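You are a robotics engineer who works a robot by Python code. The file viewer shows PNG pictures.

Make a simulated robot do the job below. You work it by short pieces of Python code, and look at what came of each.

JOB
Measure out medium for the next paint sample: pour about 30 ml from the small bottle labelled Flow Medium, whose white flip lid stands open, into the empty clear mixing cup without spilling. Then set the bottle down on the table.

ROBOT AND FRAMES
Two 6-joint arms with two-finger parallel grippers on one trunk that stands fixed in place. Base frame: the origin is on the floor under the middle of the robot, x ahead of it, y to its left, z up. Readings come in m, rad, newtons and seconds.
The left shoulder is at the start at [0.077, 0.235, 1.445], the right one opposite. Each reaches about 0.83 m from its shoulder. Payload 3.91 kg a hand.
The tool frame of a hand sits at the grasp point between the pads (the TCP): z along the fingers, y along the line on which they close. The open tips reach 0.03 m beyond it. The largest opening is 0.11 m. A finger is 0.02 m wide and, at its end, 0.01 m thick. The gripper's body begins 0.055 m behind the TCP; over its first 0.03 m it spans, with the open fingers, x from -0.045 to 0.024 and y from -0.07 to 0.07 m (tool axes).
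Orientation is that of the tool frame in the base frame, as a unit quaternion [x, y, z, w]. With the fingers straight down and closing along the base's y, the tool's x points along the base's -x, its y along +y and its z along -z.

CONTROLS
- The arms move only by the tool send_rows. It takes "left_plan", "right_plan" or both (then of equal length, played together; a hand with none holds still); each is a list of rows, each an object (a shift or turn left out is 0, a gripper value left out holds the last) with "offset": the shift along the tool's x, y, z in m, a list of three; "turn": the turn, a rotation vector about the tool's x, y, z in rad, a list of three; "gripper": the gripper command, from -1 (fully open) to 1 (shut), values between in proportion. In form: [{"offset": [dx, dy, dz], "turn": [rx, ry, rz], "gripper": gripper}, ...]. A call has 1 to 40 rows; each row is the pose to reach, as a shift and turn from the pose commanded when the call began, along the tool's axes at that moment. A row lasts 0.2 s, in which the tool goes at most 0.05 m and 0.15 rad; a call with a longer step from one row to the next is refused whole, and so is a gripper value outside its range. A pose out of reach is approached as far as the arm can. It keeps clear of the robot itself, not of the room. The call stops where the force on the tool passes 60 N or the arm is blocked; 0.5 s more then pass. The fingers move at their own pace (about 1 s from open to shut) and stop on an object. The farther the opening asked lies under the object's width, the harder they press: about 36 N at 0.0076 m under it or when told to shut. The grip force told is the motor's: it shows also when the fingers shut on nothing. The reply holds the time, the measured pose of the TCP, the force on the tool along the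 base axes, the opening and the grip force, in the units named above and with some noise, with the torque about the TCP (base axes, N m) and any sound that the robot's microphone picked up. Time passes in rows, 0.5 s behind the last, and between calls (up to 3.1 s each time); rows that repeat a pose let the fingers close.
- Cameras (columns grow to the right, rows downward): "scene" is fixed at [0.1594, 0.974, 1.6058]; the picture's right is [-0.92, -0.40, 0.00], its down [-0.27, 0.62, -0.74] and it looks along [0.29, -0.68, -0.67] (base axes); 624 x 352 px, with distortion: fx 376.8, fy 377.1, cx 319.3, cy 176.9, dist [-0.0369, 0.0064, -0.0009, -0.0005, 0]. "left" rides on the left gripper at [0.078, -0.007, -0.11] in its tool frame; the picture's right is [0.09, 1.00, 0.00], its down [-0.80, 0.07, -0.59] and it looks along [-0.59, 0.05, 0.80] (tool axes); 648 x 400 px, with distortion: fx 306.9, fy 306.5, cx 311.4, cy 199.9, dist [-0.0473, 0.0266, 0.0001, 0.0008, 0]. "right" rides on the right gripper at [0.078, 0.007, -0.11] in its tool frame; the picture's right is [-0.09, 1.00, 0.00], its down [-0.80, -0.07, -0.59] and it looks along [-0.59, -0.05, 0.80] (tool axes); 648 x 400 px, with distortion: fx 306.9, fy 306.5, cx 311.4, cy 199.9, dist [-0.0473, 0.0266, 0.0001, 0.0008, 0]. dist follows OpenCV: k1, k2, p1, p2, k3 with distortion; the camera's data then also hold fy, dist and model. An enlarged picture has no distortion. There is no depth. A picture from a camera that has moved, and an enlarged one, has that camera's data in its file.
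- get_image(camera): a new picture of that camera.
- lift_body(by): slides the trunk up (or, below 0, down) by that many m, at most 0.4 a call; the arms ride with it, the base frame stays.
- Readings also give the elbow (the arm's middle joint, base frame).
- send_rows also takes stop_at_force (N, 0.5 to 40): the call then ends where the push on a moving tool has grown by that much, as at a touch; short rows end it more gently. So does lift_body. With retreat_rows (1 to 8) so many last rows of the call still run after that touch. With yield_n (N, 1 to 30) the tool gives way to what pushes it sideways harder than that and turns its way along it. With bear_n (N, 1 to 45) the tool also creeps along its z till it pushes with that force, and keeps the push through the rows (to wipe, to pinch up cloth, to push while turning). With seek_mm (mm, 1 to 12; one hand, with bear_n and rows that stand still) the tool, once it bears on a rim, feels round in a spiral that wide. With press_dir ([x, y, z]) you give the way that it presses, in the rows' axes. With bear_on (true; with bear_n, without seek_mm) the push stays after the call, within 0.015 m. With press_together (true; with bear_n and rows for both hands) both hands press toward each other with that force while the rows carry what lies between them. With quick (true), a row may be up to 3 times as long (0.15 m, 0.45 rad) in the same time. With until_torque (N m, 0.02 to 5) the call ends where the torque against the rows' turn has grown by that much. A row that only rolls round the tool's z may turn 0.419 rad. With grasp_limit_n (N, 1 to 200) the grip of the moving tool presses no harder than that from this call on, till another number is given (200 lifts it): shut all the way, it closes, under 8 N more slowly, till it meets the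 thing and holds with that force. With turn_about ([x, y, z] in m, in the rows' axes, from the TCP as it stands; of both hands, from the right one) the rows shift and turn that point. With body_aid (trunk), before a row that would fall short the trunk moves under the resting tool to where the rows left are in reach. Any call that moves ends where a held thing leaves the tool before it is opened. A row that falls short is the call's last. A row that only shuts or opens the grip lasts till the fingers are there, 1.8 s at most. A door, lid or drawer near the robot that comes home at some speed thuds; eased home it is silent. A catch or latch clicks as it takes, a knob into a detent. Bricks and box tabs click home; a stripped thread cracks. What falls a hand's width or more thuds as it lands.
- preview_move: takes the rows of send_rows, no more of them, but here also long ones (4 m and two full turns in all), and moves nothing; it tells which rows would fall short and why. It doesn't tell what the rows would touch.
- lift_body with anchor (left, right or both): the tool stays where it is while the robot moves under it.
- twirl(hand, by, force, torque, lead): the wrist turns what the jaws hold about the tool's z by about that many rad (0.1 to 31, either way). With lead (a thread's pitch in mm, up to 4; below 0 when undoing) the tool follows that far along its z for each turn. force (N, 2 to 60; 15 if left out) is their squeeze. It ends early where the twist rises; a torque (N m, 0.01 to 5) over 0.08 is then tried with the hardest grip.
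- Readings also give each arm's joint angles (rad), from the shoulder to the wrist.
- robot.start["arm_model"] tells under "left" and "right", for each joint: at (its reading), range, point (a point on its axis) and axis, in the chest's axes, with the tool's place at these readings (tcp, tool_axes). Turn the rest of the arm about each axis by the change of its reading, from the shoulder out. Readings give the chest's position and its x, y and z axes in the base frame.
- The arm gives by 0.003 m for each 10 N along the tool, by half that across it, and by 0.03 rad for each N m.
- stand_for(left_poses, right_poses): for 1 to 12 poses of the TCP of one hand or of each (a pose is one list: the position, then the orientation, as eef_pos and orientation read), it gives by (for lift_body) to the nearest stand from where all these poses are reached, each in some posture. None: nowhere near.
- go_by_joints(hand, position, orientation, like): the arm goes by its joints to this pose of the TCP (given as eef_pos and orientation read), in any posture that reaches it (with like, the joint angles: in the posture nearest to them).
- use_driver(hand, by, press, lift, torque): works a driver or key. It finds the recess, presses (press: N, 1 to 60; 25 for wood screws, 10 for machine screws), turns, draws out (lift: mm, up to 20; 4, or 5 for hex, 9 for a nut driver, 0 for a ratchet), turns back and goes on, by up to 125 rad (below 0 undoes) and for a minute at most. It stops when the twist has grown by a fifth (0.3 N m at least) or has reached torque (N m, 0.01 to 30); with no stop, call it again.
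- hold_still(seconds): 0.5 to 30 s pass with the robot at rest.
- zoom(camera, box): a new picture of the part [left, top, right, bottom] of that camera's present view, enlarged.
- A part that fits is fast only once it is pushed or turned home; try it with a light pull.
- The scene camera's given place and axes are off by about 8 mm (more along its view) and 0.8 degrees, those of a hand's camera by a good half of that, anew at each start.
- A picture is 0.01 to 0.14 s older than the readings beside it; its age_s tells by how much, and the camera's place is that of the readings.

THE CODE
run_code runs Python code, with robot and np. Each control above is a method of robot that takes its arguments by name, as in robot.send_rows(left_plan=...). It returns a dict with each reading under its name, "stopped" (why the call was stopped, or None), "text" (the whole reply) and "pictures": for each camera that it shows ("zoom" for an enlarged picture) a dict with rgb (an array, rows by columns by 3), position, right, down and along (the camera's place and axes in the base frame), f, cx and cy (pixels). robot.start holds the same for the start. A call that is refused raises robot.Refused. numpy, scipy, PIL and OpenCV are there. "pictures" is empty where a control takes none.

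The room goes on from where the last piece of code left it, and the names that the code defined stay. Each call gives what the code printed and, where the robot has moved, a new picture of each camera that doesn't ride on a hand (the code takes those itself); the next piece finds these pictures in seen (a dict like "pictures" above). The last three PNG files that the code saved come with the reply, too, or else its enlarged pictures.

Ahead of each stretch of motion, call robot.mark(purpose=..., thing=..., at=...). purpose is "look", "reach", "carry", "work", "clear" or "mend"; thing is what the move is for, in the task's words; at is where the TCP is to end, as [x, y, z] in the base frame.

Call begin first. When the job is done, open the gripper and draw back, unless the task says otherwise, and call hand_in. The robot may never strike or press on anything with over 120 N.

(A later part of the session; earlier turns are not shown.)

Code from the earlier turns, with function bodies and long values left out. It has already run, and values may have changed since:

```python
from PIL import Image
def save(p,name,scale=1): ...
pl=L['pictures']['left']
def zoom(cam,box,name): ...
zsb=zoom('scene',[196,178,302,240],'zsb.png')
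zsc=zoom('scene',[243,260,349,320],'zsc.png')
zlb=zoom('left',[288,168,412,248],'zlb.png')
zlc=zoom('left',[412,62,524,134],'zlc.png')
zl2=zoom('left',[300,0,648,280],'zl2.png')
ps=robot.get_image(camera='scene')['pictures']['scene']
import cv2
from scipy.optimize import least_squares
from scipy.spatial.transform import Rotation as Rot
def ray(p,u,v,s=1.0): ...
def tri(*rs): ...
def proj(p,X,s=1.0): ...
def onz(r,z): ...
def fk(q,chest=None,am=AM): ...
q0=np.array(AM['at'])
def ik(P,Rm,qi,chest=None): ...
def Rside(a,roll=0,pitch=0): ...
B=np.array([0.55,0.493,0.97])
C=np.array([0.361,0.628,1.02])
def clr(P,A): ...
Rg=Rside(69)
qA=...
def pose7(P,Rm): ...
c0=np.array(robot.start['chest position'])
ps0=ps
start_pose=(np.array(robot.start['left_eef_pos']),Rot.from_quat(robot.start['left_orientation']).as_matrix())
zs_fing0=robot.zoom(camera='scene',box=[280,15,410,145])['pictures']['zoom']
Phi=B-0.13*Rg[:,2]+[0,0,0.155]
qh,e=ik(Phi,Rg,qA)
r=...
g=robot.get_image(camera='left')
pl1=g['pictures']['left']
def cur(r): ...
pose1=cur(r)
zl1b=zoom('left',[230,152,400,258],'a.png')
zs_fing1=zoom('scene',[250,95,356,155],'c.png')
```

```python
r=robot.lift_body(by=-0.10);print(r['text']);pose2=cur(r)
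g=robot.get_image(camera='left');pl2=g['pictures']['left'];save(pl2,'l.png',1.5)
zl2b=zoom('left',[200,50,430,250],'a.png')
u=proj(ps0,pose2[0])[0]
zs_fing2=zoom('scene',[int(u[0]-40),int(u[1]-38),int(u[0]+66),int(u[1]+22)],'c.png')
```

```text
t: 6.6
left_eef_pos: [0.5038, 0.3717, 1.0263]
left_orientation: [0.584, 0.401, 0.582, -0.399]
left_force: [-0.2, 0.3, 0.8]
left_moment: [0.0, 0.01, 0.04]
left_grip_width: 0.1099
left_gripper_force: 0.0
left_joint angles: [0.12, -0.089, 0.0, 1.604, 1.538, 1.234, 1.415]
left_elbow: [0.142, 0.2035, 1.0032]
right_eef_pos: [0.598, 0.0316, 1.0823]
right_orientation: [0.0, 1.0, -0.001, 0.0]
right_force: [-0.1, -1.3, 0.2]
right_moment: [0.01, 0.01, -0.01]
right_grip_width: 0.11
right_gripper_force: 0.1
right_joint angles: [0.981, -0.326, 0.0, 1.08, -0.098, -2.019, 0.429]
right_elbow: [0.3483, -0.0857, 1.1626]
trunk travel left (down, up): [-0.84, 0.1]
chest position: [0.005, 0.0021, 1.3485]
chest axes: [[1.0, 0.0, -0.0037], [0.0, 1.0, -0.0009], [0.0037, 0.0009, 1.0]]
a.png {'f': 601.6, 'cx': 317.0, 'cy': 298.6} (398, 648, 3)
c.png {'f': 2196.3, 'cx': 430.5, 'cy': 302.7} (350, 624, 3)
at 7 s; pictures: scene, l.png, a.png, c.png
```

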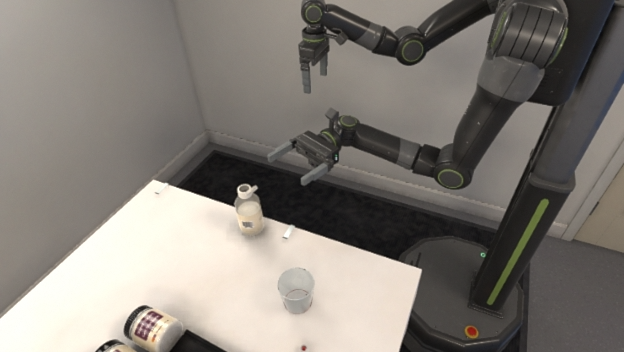

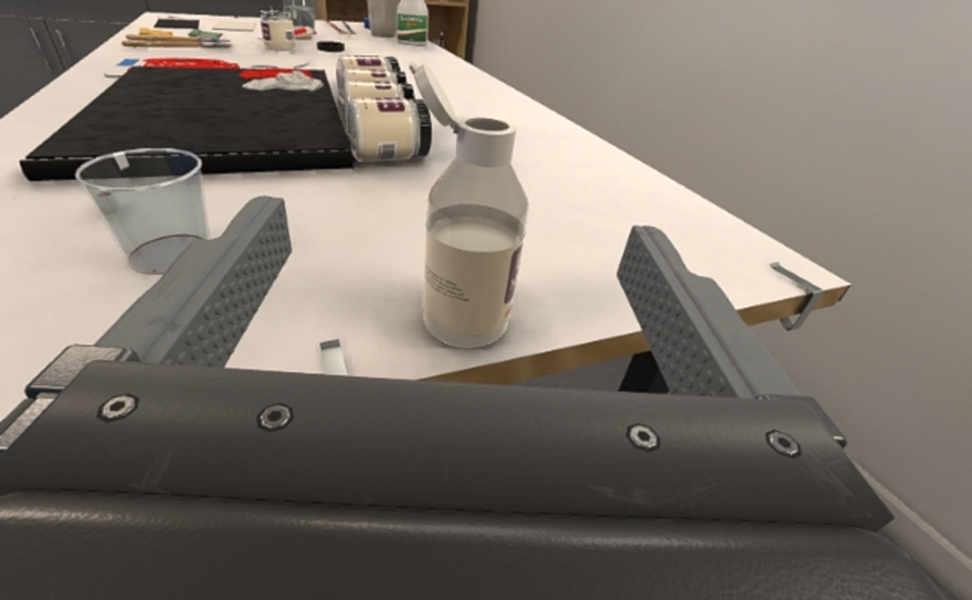

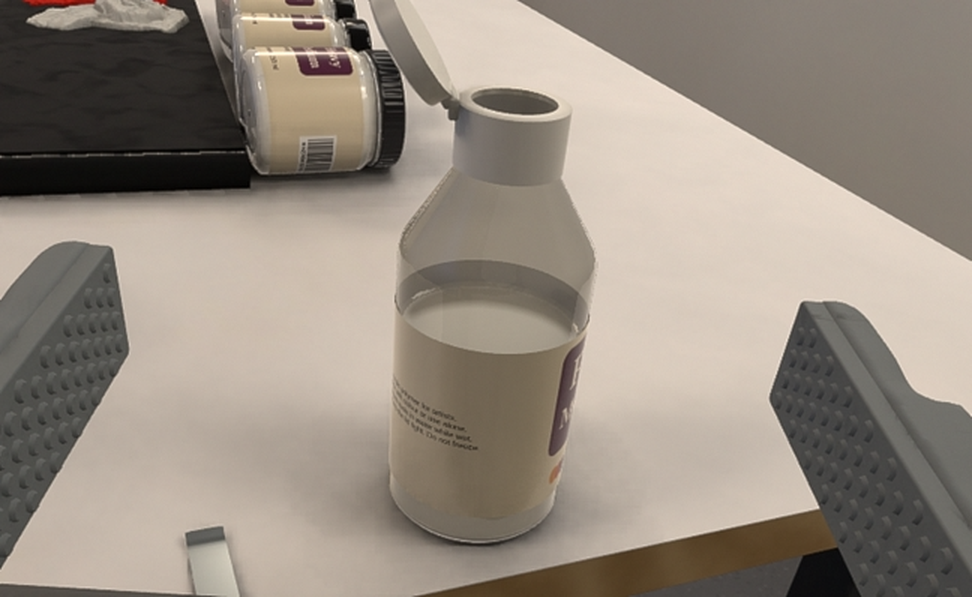

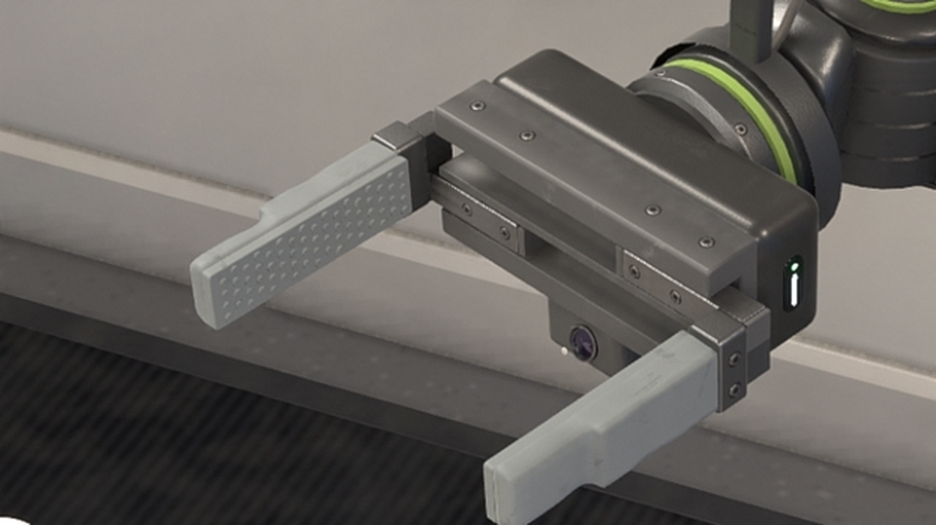

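```python
zl2c=zoom('left',[35,90,165,192],'a.png')
zl2t=zoom('left',[400,140,580,235],'b.png')
zst=zoom('scene',[125,160,231,220],'c.png')
```

```text
a.png {'f': 1167.8, 'cx': 1143.8, 'cy': 428.2} (398, 648, 3)
b.png {'f': 1075.9, 'cx': -311.5, 'cy': 243.3} (398, 648, 3)
c.png {'f': 2181.0, 'cx': 1135.5, 'cy': 97.9} (350, 624, 3)
at 7 s; pictures: a.png, b.png, c.png
```

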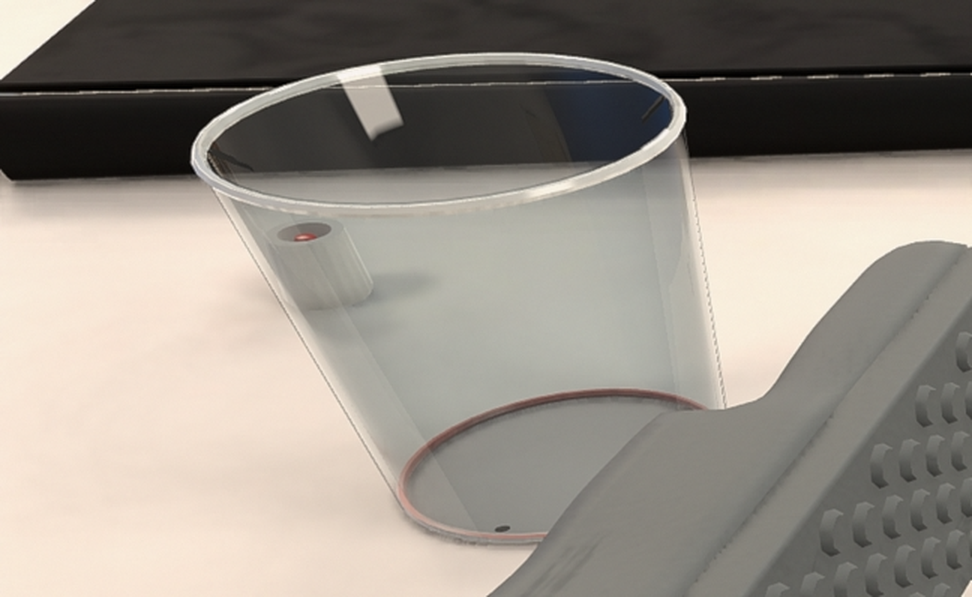

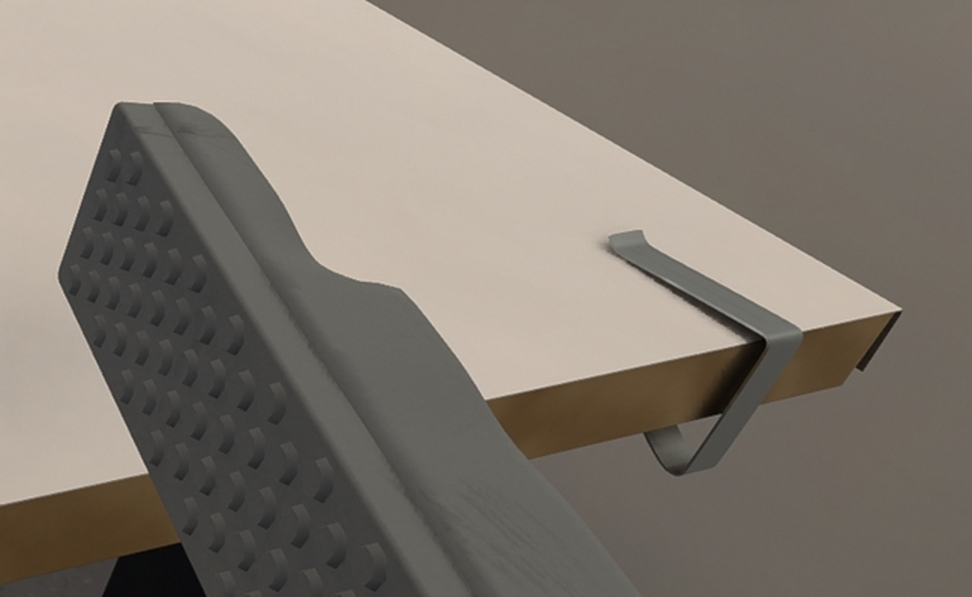

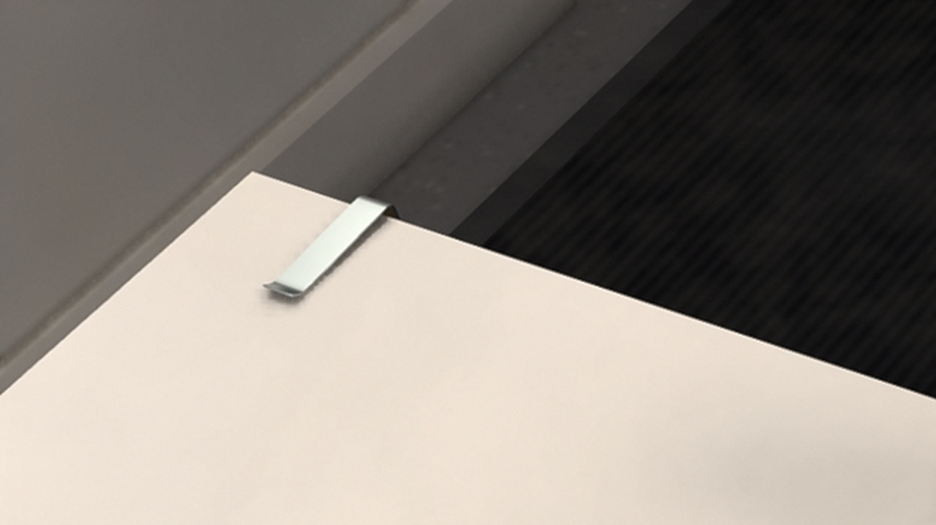

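```python
zl2m=zoom('left',[250,36,390,126],'a.png')
zl2g=zoom('left',[130,120,290,250],'b.png')
save(zs_fing0,'c.png',1.5)
```

```text
a.png {'f': 1324.5, 'cx': 286.8, 'cy': 717.8} (398, 648, 3)
b.png {'f': 923.2, 'cx': 633.6, 'cy': 244.6} (398, 648, 3)
at 7 s; pictures: a.png, b.png, c.png
```

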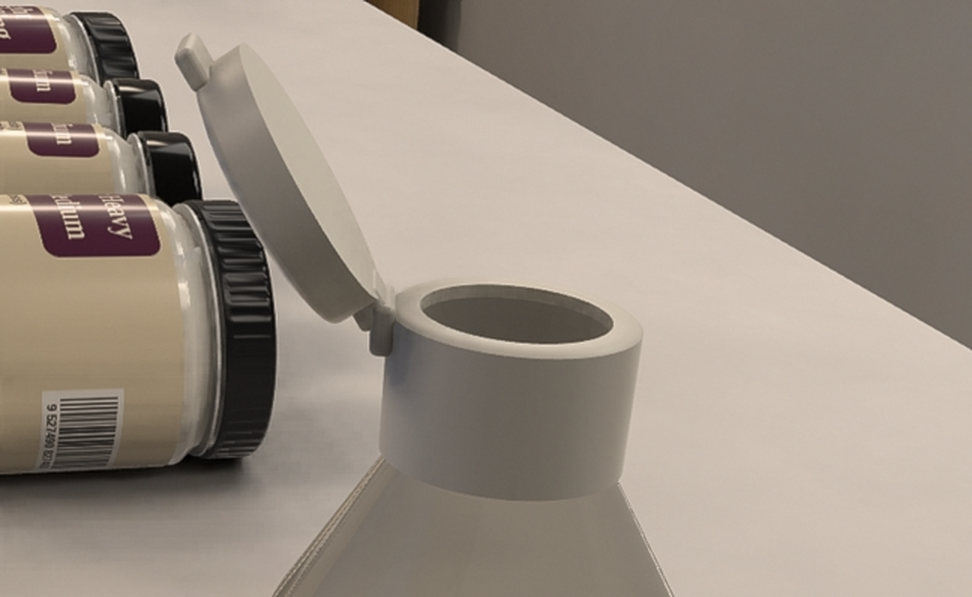

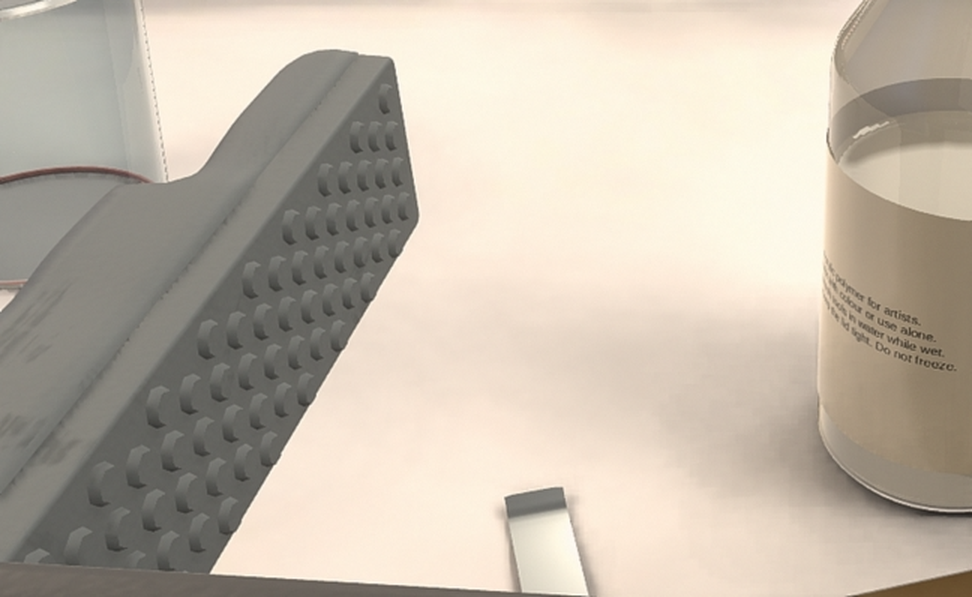

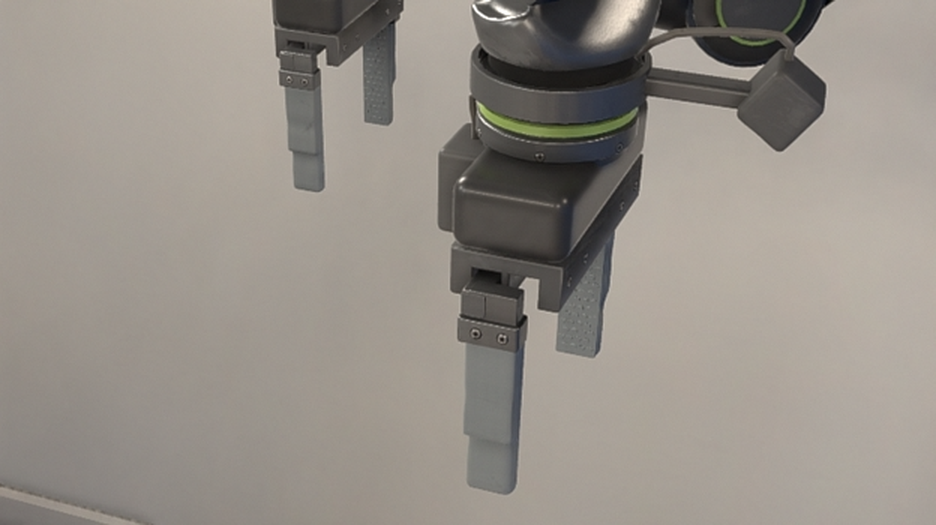

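```python
def corr(p,c):
    M=np.c_[p['right'],p['down'],p['along']]
    U,_,Vt=np.linalg.svd(M);M=U@Vt
    M2=M@Rot.from_rotvec(c[3:6]).as_matrix()
    q=dict(p);q['position']=np.array(p['position'])+M@c[:3];q['right'],q['down'],q['along']=M2.T
    return q
obs={ # name: (pic, cam, group, u,v,scale)
'mouth':[(zsb,'s',0,429,90,1.5),(zlb,'l',0,495,523,1.5),(zl1b,'l',1,472,201,1.5),(zl2m,'l',2,517,313,1.5)],
'tab':[(zsb,'s',0,507,92,1.5),(zlb,'l',0,612,478,1.5),(zl1b,'l',1,241,60,1.5),(zl2m,'l',2,183,46,1.5)],
'dot':[(zsc,'s',0,557,301,1.5),(zlc,'l',0,260,167,1.5),(zl2c,'l',2,503,528,1.5)],
'clip1':[(zsb,'s',0,771,508,1.5),(zl2,'l',0,338,309,1.5),(zl2g,'l',2,534,492,1.5)],
'corner':[(zst,'s',0,253,172,1.5),(zl2t,'l',2,903,310,1.5),(pl1,'l',1,794,364,1.5)],
'clip2':[(zst,'s',0,281,291,1.5),(zl2t,'l',2,625,232,1.5)],
'red':[(ps0,'s',0,608,695,2),(zl2,'l',0,722,121,1.5),(zl2c,'l',2,304,238,1.5)]}
names=list(obs)
X0=np.array([tri(*[ray(o[0],*o[3:]) for o in obs[n]])[0] for n in names])
poses=[start_pose,pose1,pose2]
def toolpts(g):
    fx,fy,fz,sx,sz,s1,s2=g
    return {'pt':[fx,fy,fz],'pb':[-fx,fy,fz],'mt':[fx,-fy,fz],'mb':[-fx,-fy,fz],'s1':[sx,s1,sz],'s2':[sx,s2,sz],'s3':[sx,-s2,sz],'s4':[sx,-s1,sz]}
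tobs=[('pt',zl2t,'l',2,116,102),('pb',zl2t,'l',2,57,277),('mt',zl2g,'l',2,393,56),('mb',zl2g,'l',2,420,219),
('s4',pl2,'l',2,117,407),('s3',pl2,'l',2,275,417),('s2',pl2,'l',2,643,437),('s1',pl2,'l',2,784,443),
('pt',zs_fing1,'s',1,129,243),('pb',zs_fing1,'s',1,138,304),('mt',zs_fing1,'s',1,424,421),('mb',zs_fing1,'s',1,429,485),
('s1',zs_fing1,'s',1,419,70),('s2',zs_fing1,'s',1,472,98),('s3',zs_fing1,'s',1,606,169),('s4',zs_fing1,'s',1,665,199),
('pt',zs_fing2,'s',2,209,274),('pb',zs_fing2,'s',2,218,331),('mt',zs_fing2,'s',2,483,463),('mb',zs_fing2,'s',2,487,517),
('s1',zs_fing2,'s',2,477,106),('s2',zs_fing2,'s',2,527,135),('s3',zs_fing2,'s',2,653,210),('s4',zs_fing2,'s',2,706,242),
('mb',zs_fing0,'s',0,556,351),('mt',zs_fing0,'s',0,596,358)]
g0=np.array([0.01,0.0555,0.03,0.024,-0.065,0.055,0.03]);gs=np.array([0.0005,0.0005,0.0005,0.002,0.01,0.01,0.01])
def jit(p,j):
    q=dict(p);Rj=Rot.from_rotvec(j[3:]).as_matrix();q['position']=p['position']+j[:3]
    for k in('right','down','along'):q[k]=Rj@p[k]
    return q
def res(x,show=False):
    cl,cs,g=x[:6],x[6:12],x[12:19];J=x[19:37].reshape(3,6);X=x[37:].reshape(-1,3);out=[]
    for n,Xi in zip(names,X):
        for p,c,k,u,v,s in obs[n]:
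            q=jit(corr(p,cl),J[k]) if c=='l' else corr(p,cs)
            e=(proj(q,Xi,s)[0]-[u,v])/(p['f']*s)/(0.002 if c=='l' else 0.0007);out+=list(e)
            if show:print(n,c,k,e)
    T=toolpts(g)
    for n,p,c,k,u,v in tobs:
        P,A=poses[k]
        if c=='l':W=P+A@T[n];q=corr(p,cl)
        else:W=P+J[k][:3]+A@T[n];q=corr(p,cs)
        e=(proj(q,W,1.5)[0]-[u,v])/(p['f']*1.5)/(0.003 if c=='l' else 0.0007);out+=list(e)
        if show:print(n,c,k,e)
    return np.r_[out,cl[:3]/0.003,cl[3:]/0.006,cs[:3]/[0.006,0.006,0.012],cs[3:]/0.01,(g-g0)/gs,(J/[0.0007,0.0007,0.0007,0.002,0.002,0.002]).ravel()]
sol=least_squares(res,np.r_[np.zeros(12),g0,np.zeros(18),X0.ravel()],x_scale=0.001)
res(sol.x,True);cl,cs=sol.x[:6],sol.x[6:12];print(cl,cs,sol.x[12:19],sol.x[19:37].reshape(3,6))
PT=dict(zip(names,sol.x[37:].reshape(-1,3)));print(PT)
for p in(pl2,zl2t,zl2g,zl2c,zl2m):print(p['position'],p['along'],pose2[1].T@(p['position']-pose2[0]))
```

```text
mouth s 0 [-0.2735 -0.2385]
mouth l 0 [ 0.1195 -0.2234]
mouth l 1 [0.4182 0.3355]
mouth l 2 [-0.4608 -0.141 ]
tab s 0 [ 0.9386 -0.3571]
tab l 0 [ 1.3202 -0.3727]
tab l 1 [ 0.6568 -0.4399]
tab l 2 [0.2919 0.3471]
dot s 0 [-0.1916 -0.0815]
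dot l 0 [ 0.0339 -0.2434]
dot l 2 [-0.0374  0.0372]
clip1 s 0 [-0.4469 -0.264 ]
clip1 l 0 [ 0.2344 -0.0658]
clip1 l 2 [-0.3135  0.2841]
corner s 0 [0.0833 0.2158]
corner l 2 [ 0.1485 -0.0812]
corner l 1 [ 0.0233 -0.0587]
clip2 s 0 [-0.1167 -0.274 ]
clip2 l 2 [-0.2421  0.1786]
red s 0 [0.588  0.4624]
red l 0 [-0.6268  0.8243]
red l 2 [-0.0422 -0.5515]
pt l 2 [-0.0737 -0.3397]
pb l 2 [-0.219   0.1393]
mt l 2 [-0.4265  0.0476]
mb l 2 [-0.4085  0.3888]
s4 l 2 [0.0402 0.0603]
s3 l 2 [ 0.0717 -0.1162]
s2 l 2 [ 0.0844 -0.2091]
s1 l 2 [-0.083  0.125]
pt s 1 [-0.0178 -0.5858]
pb s 1 [-0.0384  0.2218]
mt s 1 [-0.6453 -0.4878]
mb s 1 [-0.7245 -0.2248]
s1 s 1 [-0.099  -0.0015]
s2 s 1 [ 0.0528 -0.018 ]
s3 s 1 [ 0.3861 -0.1761]
s4 s 1 [0.0758 0.0616]
pt s 2 [0.1426 1.0634]
pb s 2 [-0.4402 -0.2157]
mt s 2 [ 0.1564 -0.3058]
mb s 2 [0.1688 0.0946]
s1 s 2 [ 0.1229 -0.1277]
s2 s 2 [0.069  0.1598]
s3 s 2 [-0.1112  0.0251]
s4 s 2 [0.3797 0.1092]
mb s 0 [ 0.3756 -0.0054]
mt s 0 [-0.5198  0.8533]
[ 0.0019 -0.0012  0.0075 -0.0054  0.0015  0.0024] [-0.0009  0.0006 -0.0094  0.0025 -0.0176  0.0095] [ 0.0098  0.0559  0.0294  0.0231 -0.0647  0.0462  0.0253] [[ 0.0001  0.0002  0.0005  0.0009 -0.0005  0.0007]
 [-0.0001 -0.0001 -0.0007  0.     -0.0012 -0.0019]
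 [-0.     -0.0001  0.0002  0.0002  0.0015  0.0009]]
{'mouth': array([0.5653, 0.497 , 1.0331]), 'tab': array([0.5283, 0.5107, 1.0582]), 'dot': array([0.3642, 0.612 , 0.9002]), 'clip1': array([0.4747, 0.4978, 0.9035]), 'corner': array([0.9207, 0.4548, 0.8994]), 'clip2': array([0.8696, 0.4974, 0.9034]), 'red': array([0.3173, 0.7202, 0.9148])}
[0.4582 0.2706 1.1043] [ 0.3376  0.73   -0.5942] [ 0.0776 -0.0061 -0.111 ]
[0.4582 0.2706 1.1043] [ 0.3376  0.73   -0.5942] [ 0.0776 -0.0061 -0.111 ]
[0.4582 0.2706 1.1043] [ 0.3376  0.73   -0.5942] [ 0.0776 -0.0061 -0.111 ]
[0.4582 0.2706 1.1043] [ 0.3376  0.73   -0.5942] [ 0.0776 -0.0061 -0.111 ]
[0.4582 0.2706 1.1043] [ 0.3376  0.73   -0.5942] [ 0.0776 -0.0061 -0.111 ]
at 7 s; pictures: none, as the robot has not moved
```

```python
J=sol.x[19:37].reshape(3,6)
def CL(p,k=None): 
    q=corr(p,cl);return q if k is None else jit(q,J[k])
def CS(p): return corr(p,cs)
th=np.linspace(0,2*np.pi,1441)
def circ(c,r): return np.c_[c[0]+r*np.cos(th),c[1]+r*np.sin(th),np.full_like(th,c[2])]
def fitcirc(views,x0,fixxy=None):
    def f(x):
        o=[]
        c=x[:3] if fixxy is None else np.r_[fixxy,x[2]]
        for p,pts in views:
            U=proj(p,circ(c,x[3]),1.5)
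            for uv in pts:
                i=np.argmin(np.linalg.norm(U[:-1]-uv,axis=1));t=U[i+1]-U[i];t/=np.linalg.norm(t);d=np.array(uv)-U[i]
                o.append(t[0]*d[1]-t[1]*d[0])
        return o
    s=least_squares(f,x0,x_scale=0.001,diff_step=1e-5);return s.x,np.sqrt(np.mean(s.fun**2))
rim=fitcirc([(CS(zsc),[(311,210),(470,68),(627,195),(462,345),(350,308),(580,300),(360,112),(580,105)]),(CL(zlc,0),[(291,400),(470,160),(590,129),(751,285),(450,563),(650,483),(340,265),(340,525)]),(CL(zl2c,2),[(199,158),(500,58),(679,112),(390,208),(300,84),(560,186)])],[0.372,0.633,0.968,0.038])
ring=fitcirc([(CS(zsc),[(490,257),(400,293),(560,279),(603,355),(490,468),(392,436),(368,365),(570,432)]),(CL(zlc,0),[(400,69),(518,185),(320,379),(204,260),(450,323),(300,105),(480,95),(235,345)]),(CL(zl2c,2),[(402,490),(600,392),(500,410),(500,539),(690,404)])],[0.372,0.633,0.902,0.03])
print(rim,ring)
def overlay(p,curves,name,s=1.5):
    im=cv2.resize(np.asarray(p['rgb']).astype(np.uint8),None,fx=s,fy=s,interpolation=cv2.INTER_CUBIC)
    for W,col in curves:
        for u in proj(p,W,s)[::20 if len(W)>500 else 1]: cv2.circle(im,(int(round(u[0])),int(round(u[1]))),1,col,-1)
    Image.fromarray(im).save(name)
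M=PT['mouth']
for nm,views,z0,r0 in(('inner',[(CL(zl2m,2),[(420,307),(614,322),(515,284),(520,343)]),(CL(zl1b,1),[(406,200),(539,207),(472,165),(474,241)])],1.033,0.011),
 ('capbot',[(CL(zl2m,2),[(381,455),(510,500),(621,478)]),(CL(zl1b,1),[(465,335),(379,285),(548,292)])],1.013,0.015),
 ('labeltop',[(CL(zl2b,2),[(395,300),(490,260),(500,353),(591,312)]),(CL(zlb,0),[(470,233),(599,315)]),(CS(zsb),[(455,322),(356,270)])],0.975,0.028),
 ('liq',[(CL(zl2b,2),[(490,286),(410,305),(572,320)]),(CL(zl1b,1),[(440,386),(310,450),(582,470),(450,568)]),(CS(zsb),[(470,196),(374,265),(560,240)]),(CL(zlb,0),[(470,418),(343,330),(590,330)])],0.968,0.026),
 ('bottom',[(CL(zl2b,2),[(470,543),(392,497),(552,512)]),(CL(zlb,0),[(445,57),(328,130),(550,115)]),(CS(zsb),[(490,487),(403,445),(594,415)])],0.902,0.027)):
    print(nm,fitcirc(views,[M[0],M[1],z0,r0]))
```

```text
(array([0.3732, 0.6335, 0.9696, 0.0356]), np.float64(1.4442115396346915)) (array([0.3733, 0.6336, 0.9011, 0.0279]), np.float64(1.260641423065175))
inner (array([0.5653, 0.4969, 1.0331, 0.0116]), np.float64(1.0765322432450894))
capbot (array([0.5654, 0.4973, 1.0158, 0.0152]), np.float64(1.2655689826239092))
labeltop (array([0.5657, 0.4969, 0.9742, 0.0292]), np.float64(1.079191326739446))
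liq (array([0.5658, 0.4976, 0.9685, 0.0265]), np.float64(5.570481831267135))
bottom (array([0.5655, 0.4968, 0.903 , 0.0286]), np.float64(1.6513548443581325))
at 7 s; pictures: none, as the robot has not moved
```

```python
BX=np.array([0.5655,0.497]);ZT=0.8995;CUP=np.array([0.3733,0.6335]);ZRIM=0.970
zl2s=robot.zoom(camera='left',box=[260,95,380,175])['pictures']['zoom']
cur_=[(circ([*BX,0.988],0.029),(255,0,0)),(circ([*BX,1.0158],0.0145),(0,255,0)),(circ([*BX,0.968],0.0275),(0,0,255))]
overlay(CL(zl2s,2),cur_,'a.png');overlay(CS(zsb),cur_,'b.png')
def prof(z,ri=0.028): return np.interp(z,[0.0015,0.004,0.0885,0.119,0.1336],[ri-0.002,ri,ri,0.0116,0.0116])
zz=np.linspace(0.0015,0.1336,600);dz=zz[1]-zz[0]
def vol(tilt,head=0,ri=0.028):
    t=np.radians(tilt);r=prof(zz,ri)
    # height of a point: z*cos t - s*sin t  (s toward pour side)
    hl=0.1336*np.cos(t)-0.0116*np.sin(t)+head
    s0=np.clip((zz*np.cos(t)-hl)/np.sin(t)/r,-1,1)
    return (r*r*(np.arccos(s0)-s0*np.sqrt(1-s0*s0))).sum()*dz*1e6
print('V0',(np.pi*prof(zz)**2*(zz<0.968-ZT)).sum()*dz*1e6,'cap',(np.pi*prof(zz)**2).sum()*dz*1e6)
for t in range(60,92,2):print(t,round(vol(t),1),round(vol(t,0.003),1))
```

```text
V0 164.6585333716645 cap 260.016496598191
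60 238.4 245.4
62 234.3 242.1
64 229.5 238.2
66 223.8 233.5
68 217.0 227.9
70 208.7 221.0
72 198.6 212.6
74 186.0 202.0
76 171.3 188.7
78 155.6 173.7
80 139.3 157.8
82 122.8 141.5
84 106.3 124.9
86 90.0 108.3
88 74.2 92.0
90 59.0 76.1
at 7 s; pictures: a.png, b.png
```

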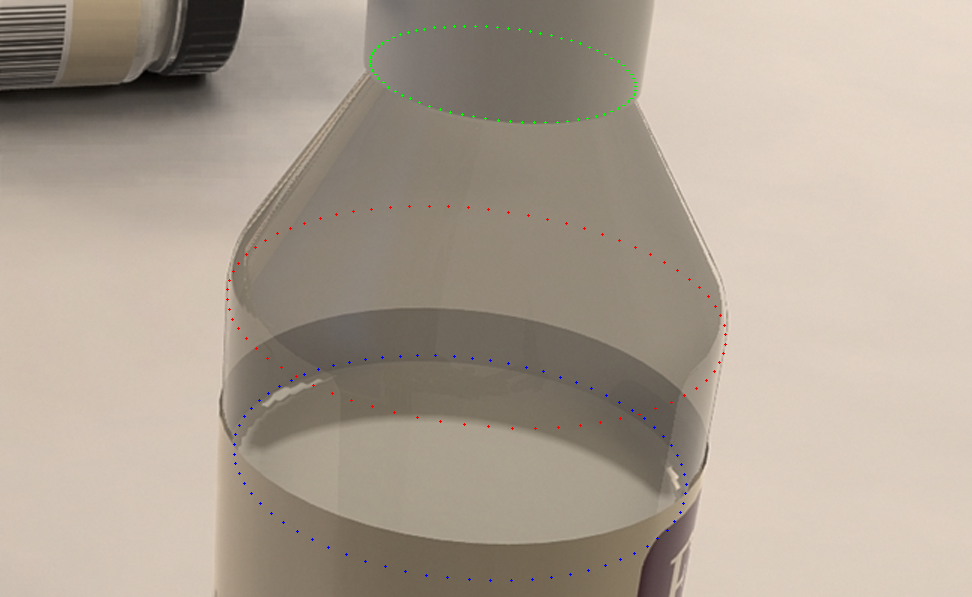

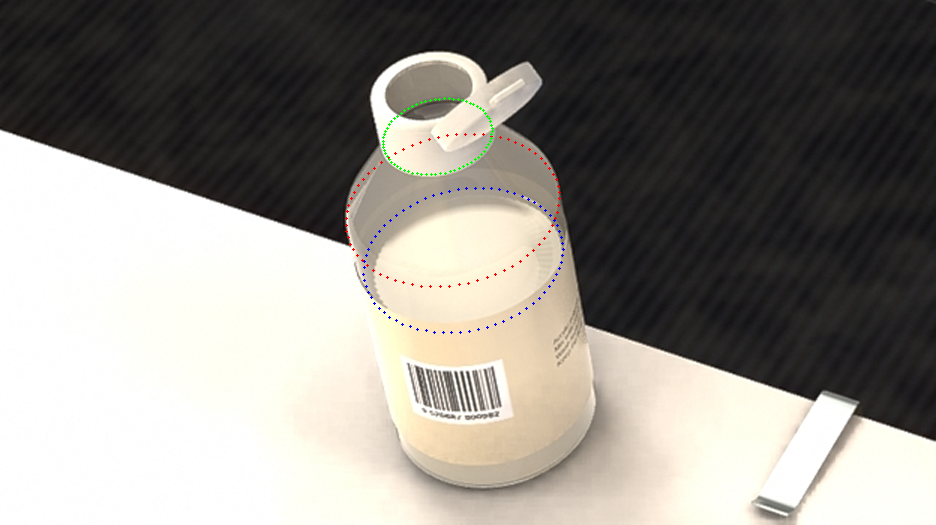

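```python
cmd=[Phi+[0,0,-0.10],Rg.copy()]
def mkrows(poses,grips=None):
    P0,R0=cmd;rows=[]
    for i,(P,Rm) in enumerate(poses):
        d={'offset':[float(v) for v in R0.T@(P-P0)],'turn':[float(v) for v in Rot.from_matrix(R0.T@Rm).as_rotvec()]}
        if grips is not None and grips[i] is not None:d['gripper']=float(grips[i])
        rows.append(d)
    return rows
def go(poses,grips=None,quiet=False,**kw):
    global cmd
    r=robot.send_rows(left_plan=mkrows(poses,grips),**kw)
    if r['stopped'] is None: cmd=[np.array(poses[-1][0]),np.array(poses[-1][1])]
    else: cmd=list(cur(r));print('STOPPED',r['stopped'])
    if not quiet: print('\n'.join(l for l in r['text'].split('\n') if not l.startswith(('right','chest','trunk'))))
    return r
def sm(s): s=np.clip(s,0,1);return s*s*(3-2*s)
HG=0.068
G=np.array([*BX,ZT+HG]);d=Rg.T@(G-cmd[0]);print(d)
N=11
path=[(cmd[0]+Rg@(d*[sm(s/0.75),sm(s/0.6),sm(s)]),Rg) for s in np.arange(1,N+1)/N]
pv=robot.preview_move(left_plan=mkrows(path));print(pv['text'])
```

```text
[-0.0575  0.013   0.1393]
every row is in reach
at 7 s; pictures: scene
```

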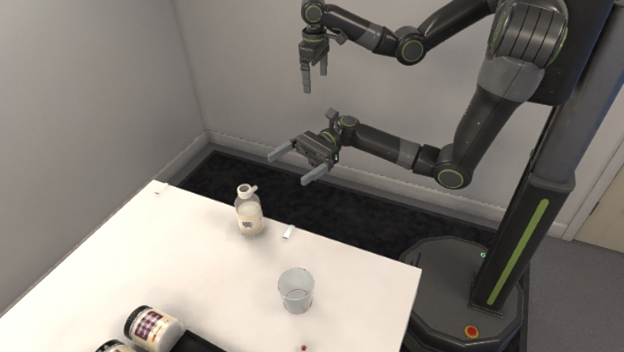

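```python
robot.mark(purpose='reach',thing='Flow Medium bottle',at=[float(v) for v in G])
r=go(path,[None]*8+[-0.5]*3);pose3=cur(r)
pl3=robot.get_image(camera='left')['pictures']['left']
cv=[(circ([*BX,0.9742],0.0292),(255,0,0)),(circ([*BX,1.0158],0.0152),(0,255,0)),(circ([*pose3[0][:2],1.0331],0.0152),(0,0,255))]
overlay(CL(pl3),cv,'l.png')
z=robot.zoom(camera='scene',box=[196,160,320,245])['pictures']['zoom'];overlay(CS(z),cv,'a.png')
```

```text
t: 9.0
left_eef_pos: [0.5653, 0.4972, 0.966]
left_orientation: [0.582, 0.401, 0.583, -0.401]
left_force: [0.4, -0.5, 0.4]
left_moment: [0.01, 0.0, -0.02]
left_grip_width: 0.0827
left_gripper_force: 0.1
left_joint angles: [0.304, 0.223, 0.0, 1.126, 1.738, 1.185, 1.726]
left_elbow: [0.2111, 0.3057, 1.0239]
left joints allow a turn about the tool's z of: [4.712, -1.222]
at 9 s; pictures: scene, l.png, a.png
```

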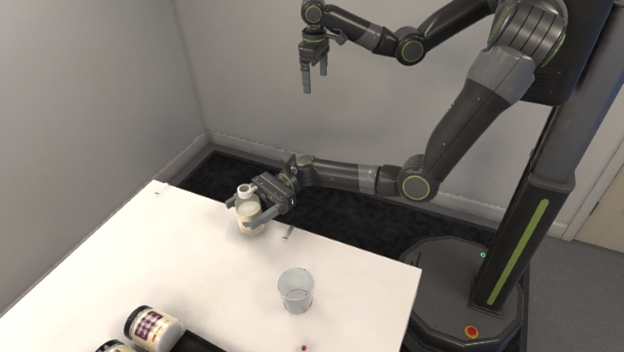

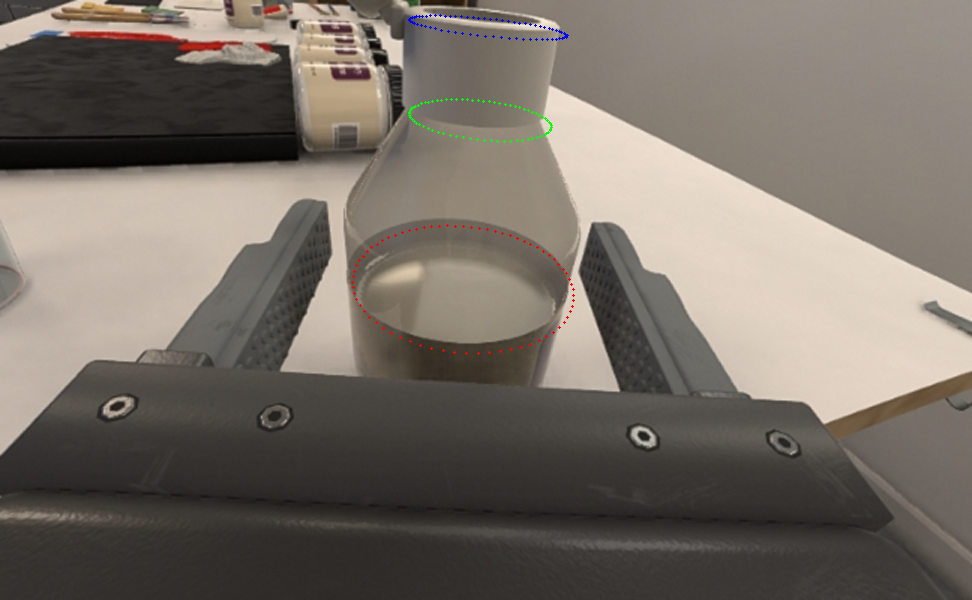

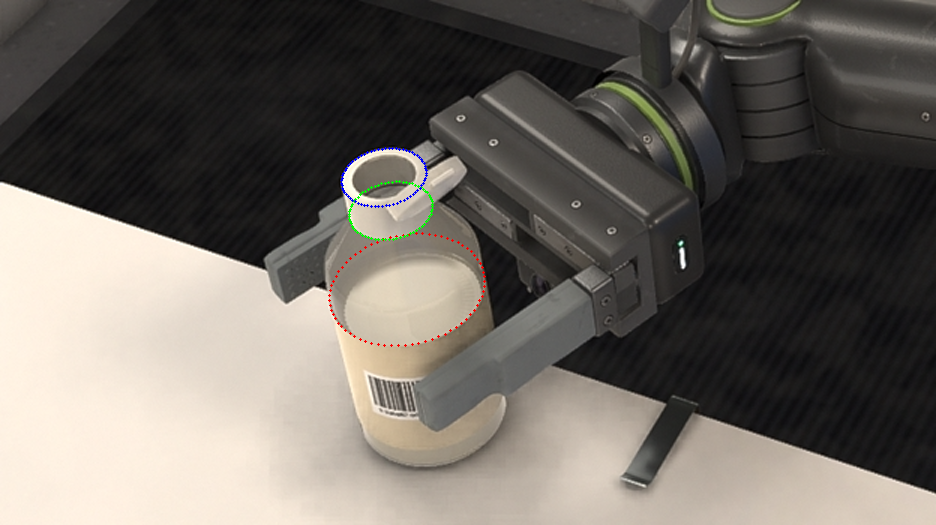

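```python
r=go([(cmd[0],Rg)],[1],grasp_limit_n=18);pose4=cur(r);Gc=cmd[0].copy()
pl4=robot.get_image(camera='left')['pictures']['left']
overlay(CL(pl4),cv,'l.png')
z=robot.zoom(camera='scene',box=[196,160,320,245])['pictures']['zoom'];overlay(CS(z),cv,'a.png')
```

```text
t: 10.8
left_eef_pos: [0.5652, 0.4973, 0.966]
left_orientation: [0.584, 0.402, 0.582, -0.399]
left_force: [0.3, 0.7, -0.1]
left_mean force: [0.09, -0.01, 0.02]
left_moment: [0.02, 0.0, 0.02]
left_grip_width: 0.0573
left_gripper_force: 16.2
left_joint angles: [0.304, 0.223, 0.0, 1.127, 1.74, 1.185, 1.726]
left_elbow: [0.2111, 0.3057, 1.0239]
left joints allow a turn about the tool's z of: [4.712, -1.222]
at 11 s; pictures: scene, l.png, a.png
```

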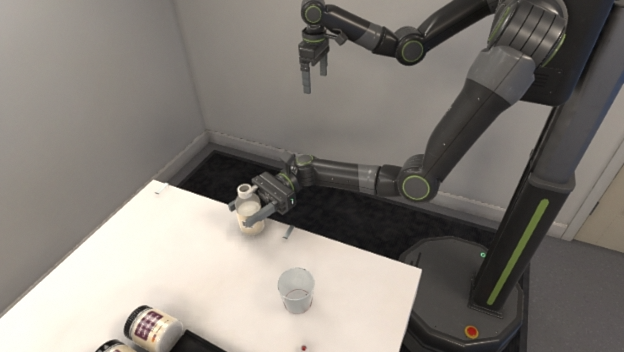

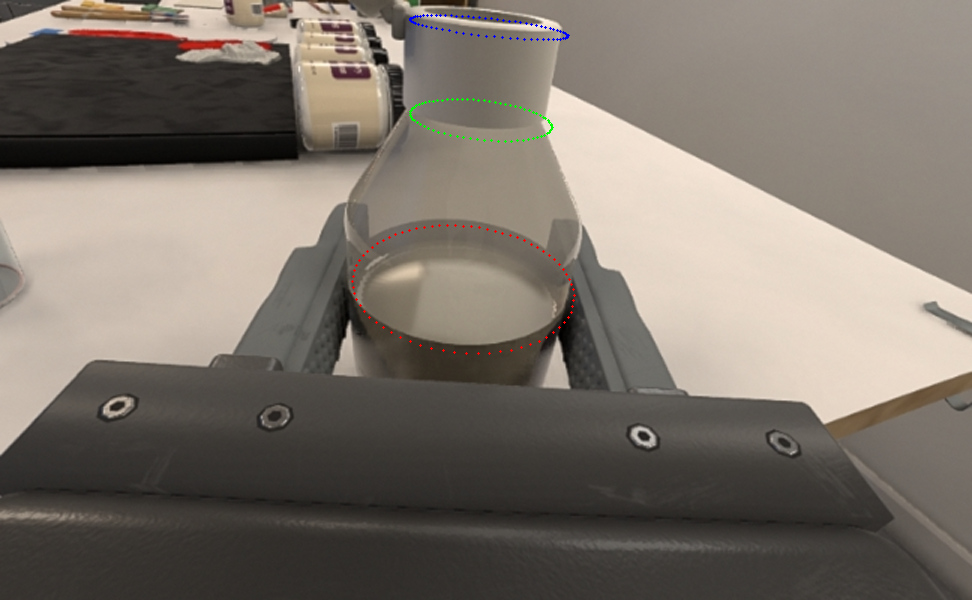

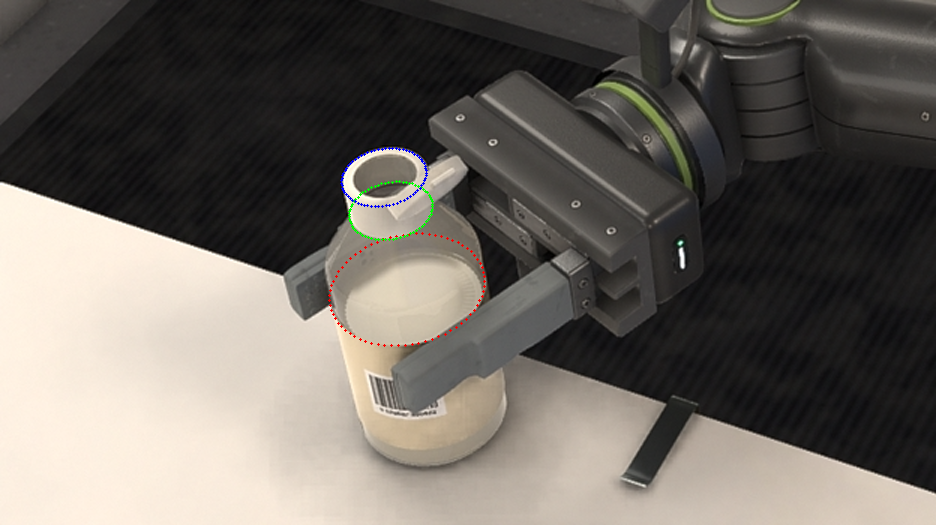

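```python
AZ=85;PD=Rside(AZ)[:,1];HB=0.966-ZT
LIP=np.array([1.0331-0.966,0.0116,0])
zs_=np.linspace(0,0.1336,60);ro=np.interp(zs_,[0,0.0905,0.1163,0.1336],[0.0292,0.0292,0.0152,0.0152]);an=np.linspace(0,2*np.pi,36,endpoint=False)
body=np.array([[z-HB,r_*np.cos(a_),r_*np.sin(a_)] for z,r_ in zip(zs_,ro) for a_ in an]+[[-HB,r_*np.cos(a_),r_*np.sin(a_)] for r_ in(0,0.01,0.02) for a_ in an])
fing=np.array([[x,y,z] for x in(-0.011,0,0.011) for y in(-0.047,0.047) for z in np.linspace(-0.055,0.03,10)]+[[x,y,z] for x in np.linspace(-0.045,0.024,6) for y in np.linspace(-0.07,0.07,10) for z in(-0.055,-0.085,-0.11)])
allp=np.r_[body,fing]
def cupclr(P,A):
    W=P+allp@A.T;rr=np.hypot(*(W[:,:2]-CUP).T)
    return np.hypot(np.abs(rr-0.036),np.maximum(W[:,2]-ZRIM,0)).min(),W[:,2].min()-ZT
def pourpose(t,dx=-0.011,h=None):
    if h is None:h=np.interp(t,[30,45,55,62,70,76,82,95],[0.085,0.062,0.046,0.037,0.029,0.025,0.023,0.022])
    A=Rside(AZ,t);L=np.r_[CUP,ZRIM+h]+dx*PD
    return L-A@LIP,A
for t in(30,45,55,62,70,76,82,90):
    P,A=pourpose(t);print(t,P,cupclr(P,A))
Pe,Ae=pourpose(50)
ctrl=[Gc,Gc+[0,0,0.075],np.array([0.50,0.50,1.075]),np.array([0.30,0.53,1.07]),Pe+[-0.008,-0.02,0.035],Pe]
from scipy.special import comb
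def bez(c,s): n=len(c)-1;return sum(comb(n,i)*s**i*(1-s)**(n-i)*c[i] for i in range(n+1))
N=26;carry=[]
for s in np.arange(1,N+1)/N:
    u=0.5*sm(s)+0.5*s
    carry.append((bez(ctrl,u),Rside(69+(AZ-69)*sm((s-0.15)/0.65),50*sm((s-0.5)/0.5))))
for (P,A),(Pp,Ap) in zip(carry,[tuple(cmd)]+carry):print(P,np.round(cupclr(P,A),3),round(np.linalg.norm(P-Pp),3),round(Rot.from_matrix(Ap.T@A).magnitude(),3))
print(robot.preview_move(left_plan=mkrows(carry+[pourpose(t) for t in(57,64,71,78,85,92)]))['text'])
zc0=robot.zoom(camera='scene',box=[243,260,349,320])['pictures']['zoom']
```

```text
30 [0.3189 0.6383 1.0027] (np.float64(0.00027778225426518255), np.float64(0.029218552235764528))
45 [0.3069 0.6393 0.9928] (np.float64(0.0007858258747567293), np.float64(0.011938293807693734))
55 [0.301  0.6398 0.987 ] (np.float64(0.0006877004610329335), np.float64(0.004363602098570674))
62 [0.2979 0.6401 0.9857] (np.float64(0.004786633679432193), np.float64(0.0033080983887402438))
70 [0.2956 0.6403 0.987 ] (np.float64(0.005591228772329774), np.float64(0.006281492879295469))
76 [0.2947 0.6404 0.99  ] (np.float64(0.006661661308520144), np.float64(0.011715285088759075))
82 [0.2945 0.6404 0.9951] (np.float64(0.008725995345535836), np.float64(0.020067040167869088))
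90 [0.2955 0.6403 1.004 ] (np.float64(0.012854880711949596), np.float64(0.034484615384615225))
[0.5652 0.497  0.9753] [0.147 0.009] 0.008 0.0
[0.564  0.4971 0.9842] [0.146 0.018] 0.009 0.0
[0.5615 0.4973 0.9936] [0.145 0.028] 0.01 0.0
[0.5571 0.4977 1.0033] [0.142 0.037] 0.011 0.0
[0.5506 0.4984 1.013 ] [0.138 0.047] 0.012 0.003
[0.5414 0.4995 1.0222] [0.132 0.056] 0.013 0.008
[0.5294 0.5012 1.0306] [0.125 0.065] 0.015 0.013
[0.5147 0.5037 1.0381] [0.116 0.072] 0.017 0.017
[0.4973 0.5071 1.0444] [0.106 0.078] 0.019 0.02
[0.4776 0.5115 1.0492] [0.096 0.083] 0.021 0.022
[0.4563 0.5171 1.0526] [0.079 0.087] 0.022 0.024
[0.4341 0.5239 1.0543] [0.063 0.088] 0.023 0.025
[0.4117 0.5319 1.0545] [0.047 0.088] 0.024 0.025
[0.3901 0.541  1.0531] [0.033 0.087] 0.023 0.028
[0.3701 0.551  1.0503] [0.022 0.083] 0.023 0.047
[0.3522 0.5618 1.0463] [0.015 0.077] 0.021 0.066
[0.3371 0.5729 1.0413] [0.012 0.071] 0.019 0.081
[0.3248 0.5841 1.0354] [0.016 0.064] 0.018 0.092
[0.3155 0.5949 1.029 ] [0.021 0.057] 0.016 0.099
[0.309  0.605  1.0224] [0.021 0.05 ] 0.014 0.101
[0.305  0.6142 1.0158] [0.011 0.04 ] 0.012 0.098
[0.3028 0.622  1.0094] [0.004 0.031] 0.01 0.091
[0.3021 0.6285 1.0035] [0.001 0.023] 0.009 0.079
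[0.3023 0.6335 0.9981] [0.003 0.017] 0.007 0.062
[0.3029 0.6371 0.9935] [0.    0.012] 0.006 0.041
[0.3037 0.6396 0.9898] [0.    0.008] 0.005 0.015
every row is in reach
at 11 s; pictures: scene, 053_zoom.png
```

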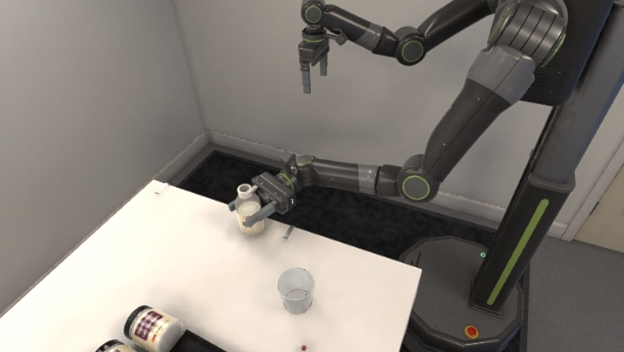

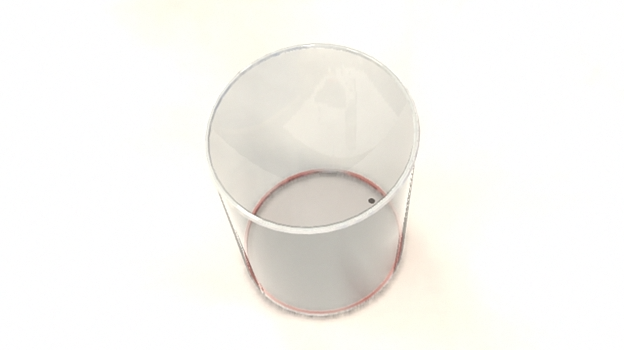

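```python
def pourpose(t,dx=None,h=None):
    if h is None:h=np.interp(t,[30,45,55,62,70,76,82,95],[0.10,0.078,0.061,0.049,0.038,0.031,0.027,0.024])
    if dx is None:dx=np.interp(t,[30,55,70],[-0.035,-0.018,-0.012])
    A=Rside(AZ,t);L=np.r_[CUP,ZRIM+h]+dx*PD
    return L-A@LIP,A
for t in(30,45,55,62,70,76,82,90):
    P,A=pourpose(t);print(t,P,np.round(cupclr(P,A),4))
Pe,Ae=pourpose(55)
ctrl=[Gc,Gc+[0,0,0.085],np.array([0.49,0.49,1.08]),np.array([0.27,0.52,1.08]),Pe+[-0.02,-0.02,0.035],Pe]
N=26;carry=[]
for s in np.arange(1,N+1)/N:
    u=0.7*sm(s)+0.3*s
    carry.append((bez(ctrl,u),Rside(69+(AZ-69)*sm((s-0.15)/0.65),55*sm((s-0.45)/0.55))))
for (P,A),(Pp,Ap) in zip(carry,[tuple(cmd)]+carry):print(P,np.round(cupclr(P,A),3),round(np.linalg.norm(P-Pp),3),round(Rot.from_matrix(Ap.T@A).magnitude(),3))
print(robot.preview_move(left_plan=mkrows(carry+[pourpose(t) for t in(57,64,71,78,85,92)]))['text'])
```

```text
30 [0.295  0.6404 1.0177] [0.0164 0.0442]
45 [0.2932 0.6405 1.0088] [0.0125 0.0279]
55 [0.294  0.6404 1.002 ] [0.0077 0.0194]
62 [0.2937 0.6405 0.9977] [0.0121 0.0153]
70 [0.2946 0.6404 0.996 ] [0.0123 0.0153]
76 [0.2937 0.6405 0.996 ] [0.0117 0.0177]
82 [0.2935 0.6405 0.9991] [0.0125 0.0241]
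90 [0.2945 0.6404 1.0068] [0.0158 0.0373]
[0.5653 0.497  0.9736] [0.147 0.008] 0.006 0.0
[0.5646 0.4969 0.9816] [0.147 0.016] 0.008 0.0
[0.5626 0.4968 0.9911] [0.146 0.025] 0.01 0.0
[0.5589 0.4967 1.0015] [0.144 0.036] 0.011 0.0
[0.5528 0.4967 1.0123] [0.14  0.046] 0.012 0.003
[0.5436 0.497  1.0229] [0.135 0.057] 0.014 0.008
[0.5311 0.4977 1.0328] [0.129 0.067] 0.016 0.013
[0.515  0.4991 1.0418] [0.121 0.076] 0.019 0.017
[0.4953 0.5016 1.0494] [0.112 0.083] 0.021 0.02
[0.4727 0.5053 1.0555] [0.099 0.089] 0.024 0.022
[0.4478 0.5104 1.0598] [0.082 0.094] 0.026 0.024
[0.4217 0.5173 1.0623] [0.066 0.096] 0.027 0.025
[0.3955 0.5258 1.063 ] [0.052 0.096] 0.027 0.033
[0.3706 0.5358 1.062 ] [0.041 0.094] 0.027 0.05
[0.348  0.5472 1.0593] [0.035 0.09 ] 0.025 0.067
[0.3286 0.5596 1.0553] [0.033 0.085] 0.023 0.081
[0.3129 0.5724 1.0501] [0.036 0.078] 0.021 0.092
[0.3013 0.5852 1.044 ] [0.042 0.072] 0.018 0.098
[0.2935 0.5974 1.0375] [0.036 0.065] 0.016 0.101
[0.2891 0.6084 1.0308] [0.028 0.055] 0.014 0.1
[0.2874 0.618  1.0243] [0.025 0.046] 0.012 0.095
[0.2876 0.6258 1.0182] [0.022 0.038] 0.01 0.087
[0.2889 0.6318 1.0128] [0.017 0.031] 0.008 0.074
[0.2908 0.636  1.0082] [0.012 0.026] 0.007 0.058
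[0.2926 0.6388 1.0046] [0.009 0.022] 0.005 0.038
[0.294  0.6404 1.002 ] [0.008 0.019] 0.003 0.013
every row is in reach
at 11 s; pictures: scene
```

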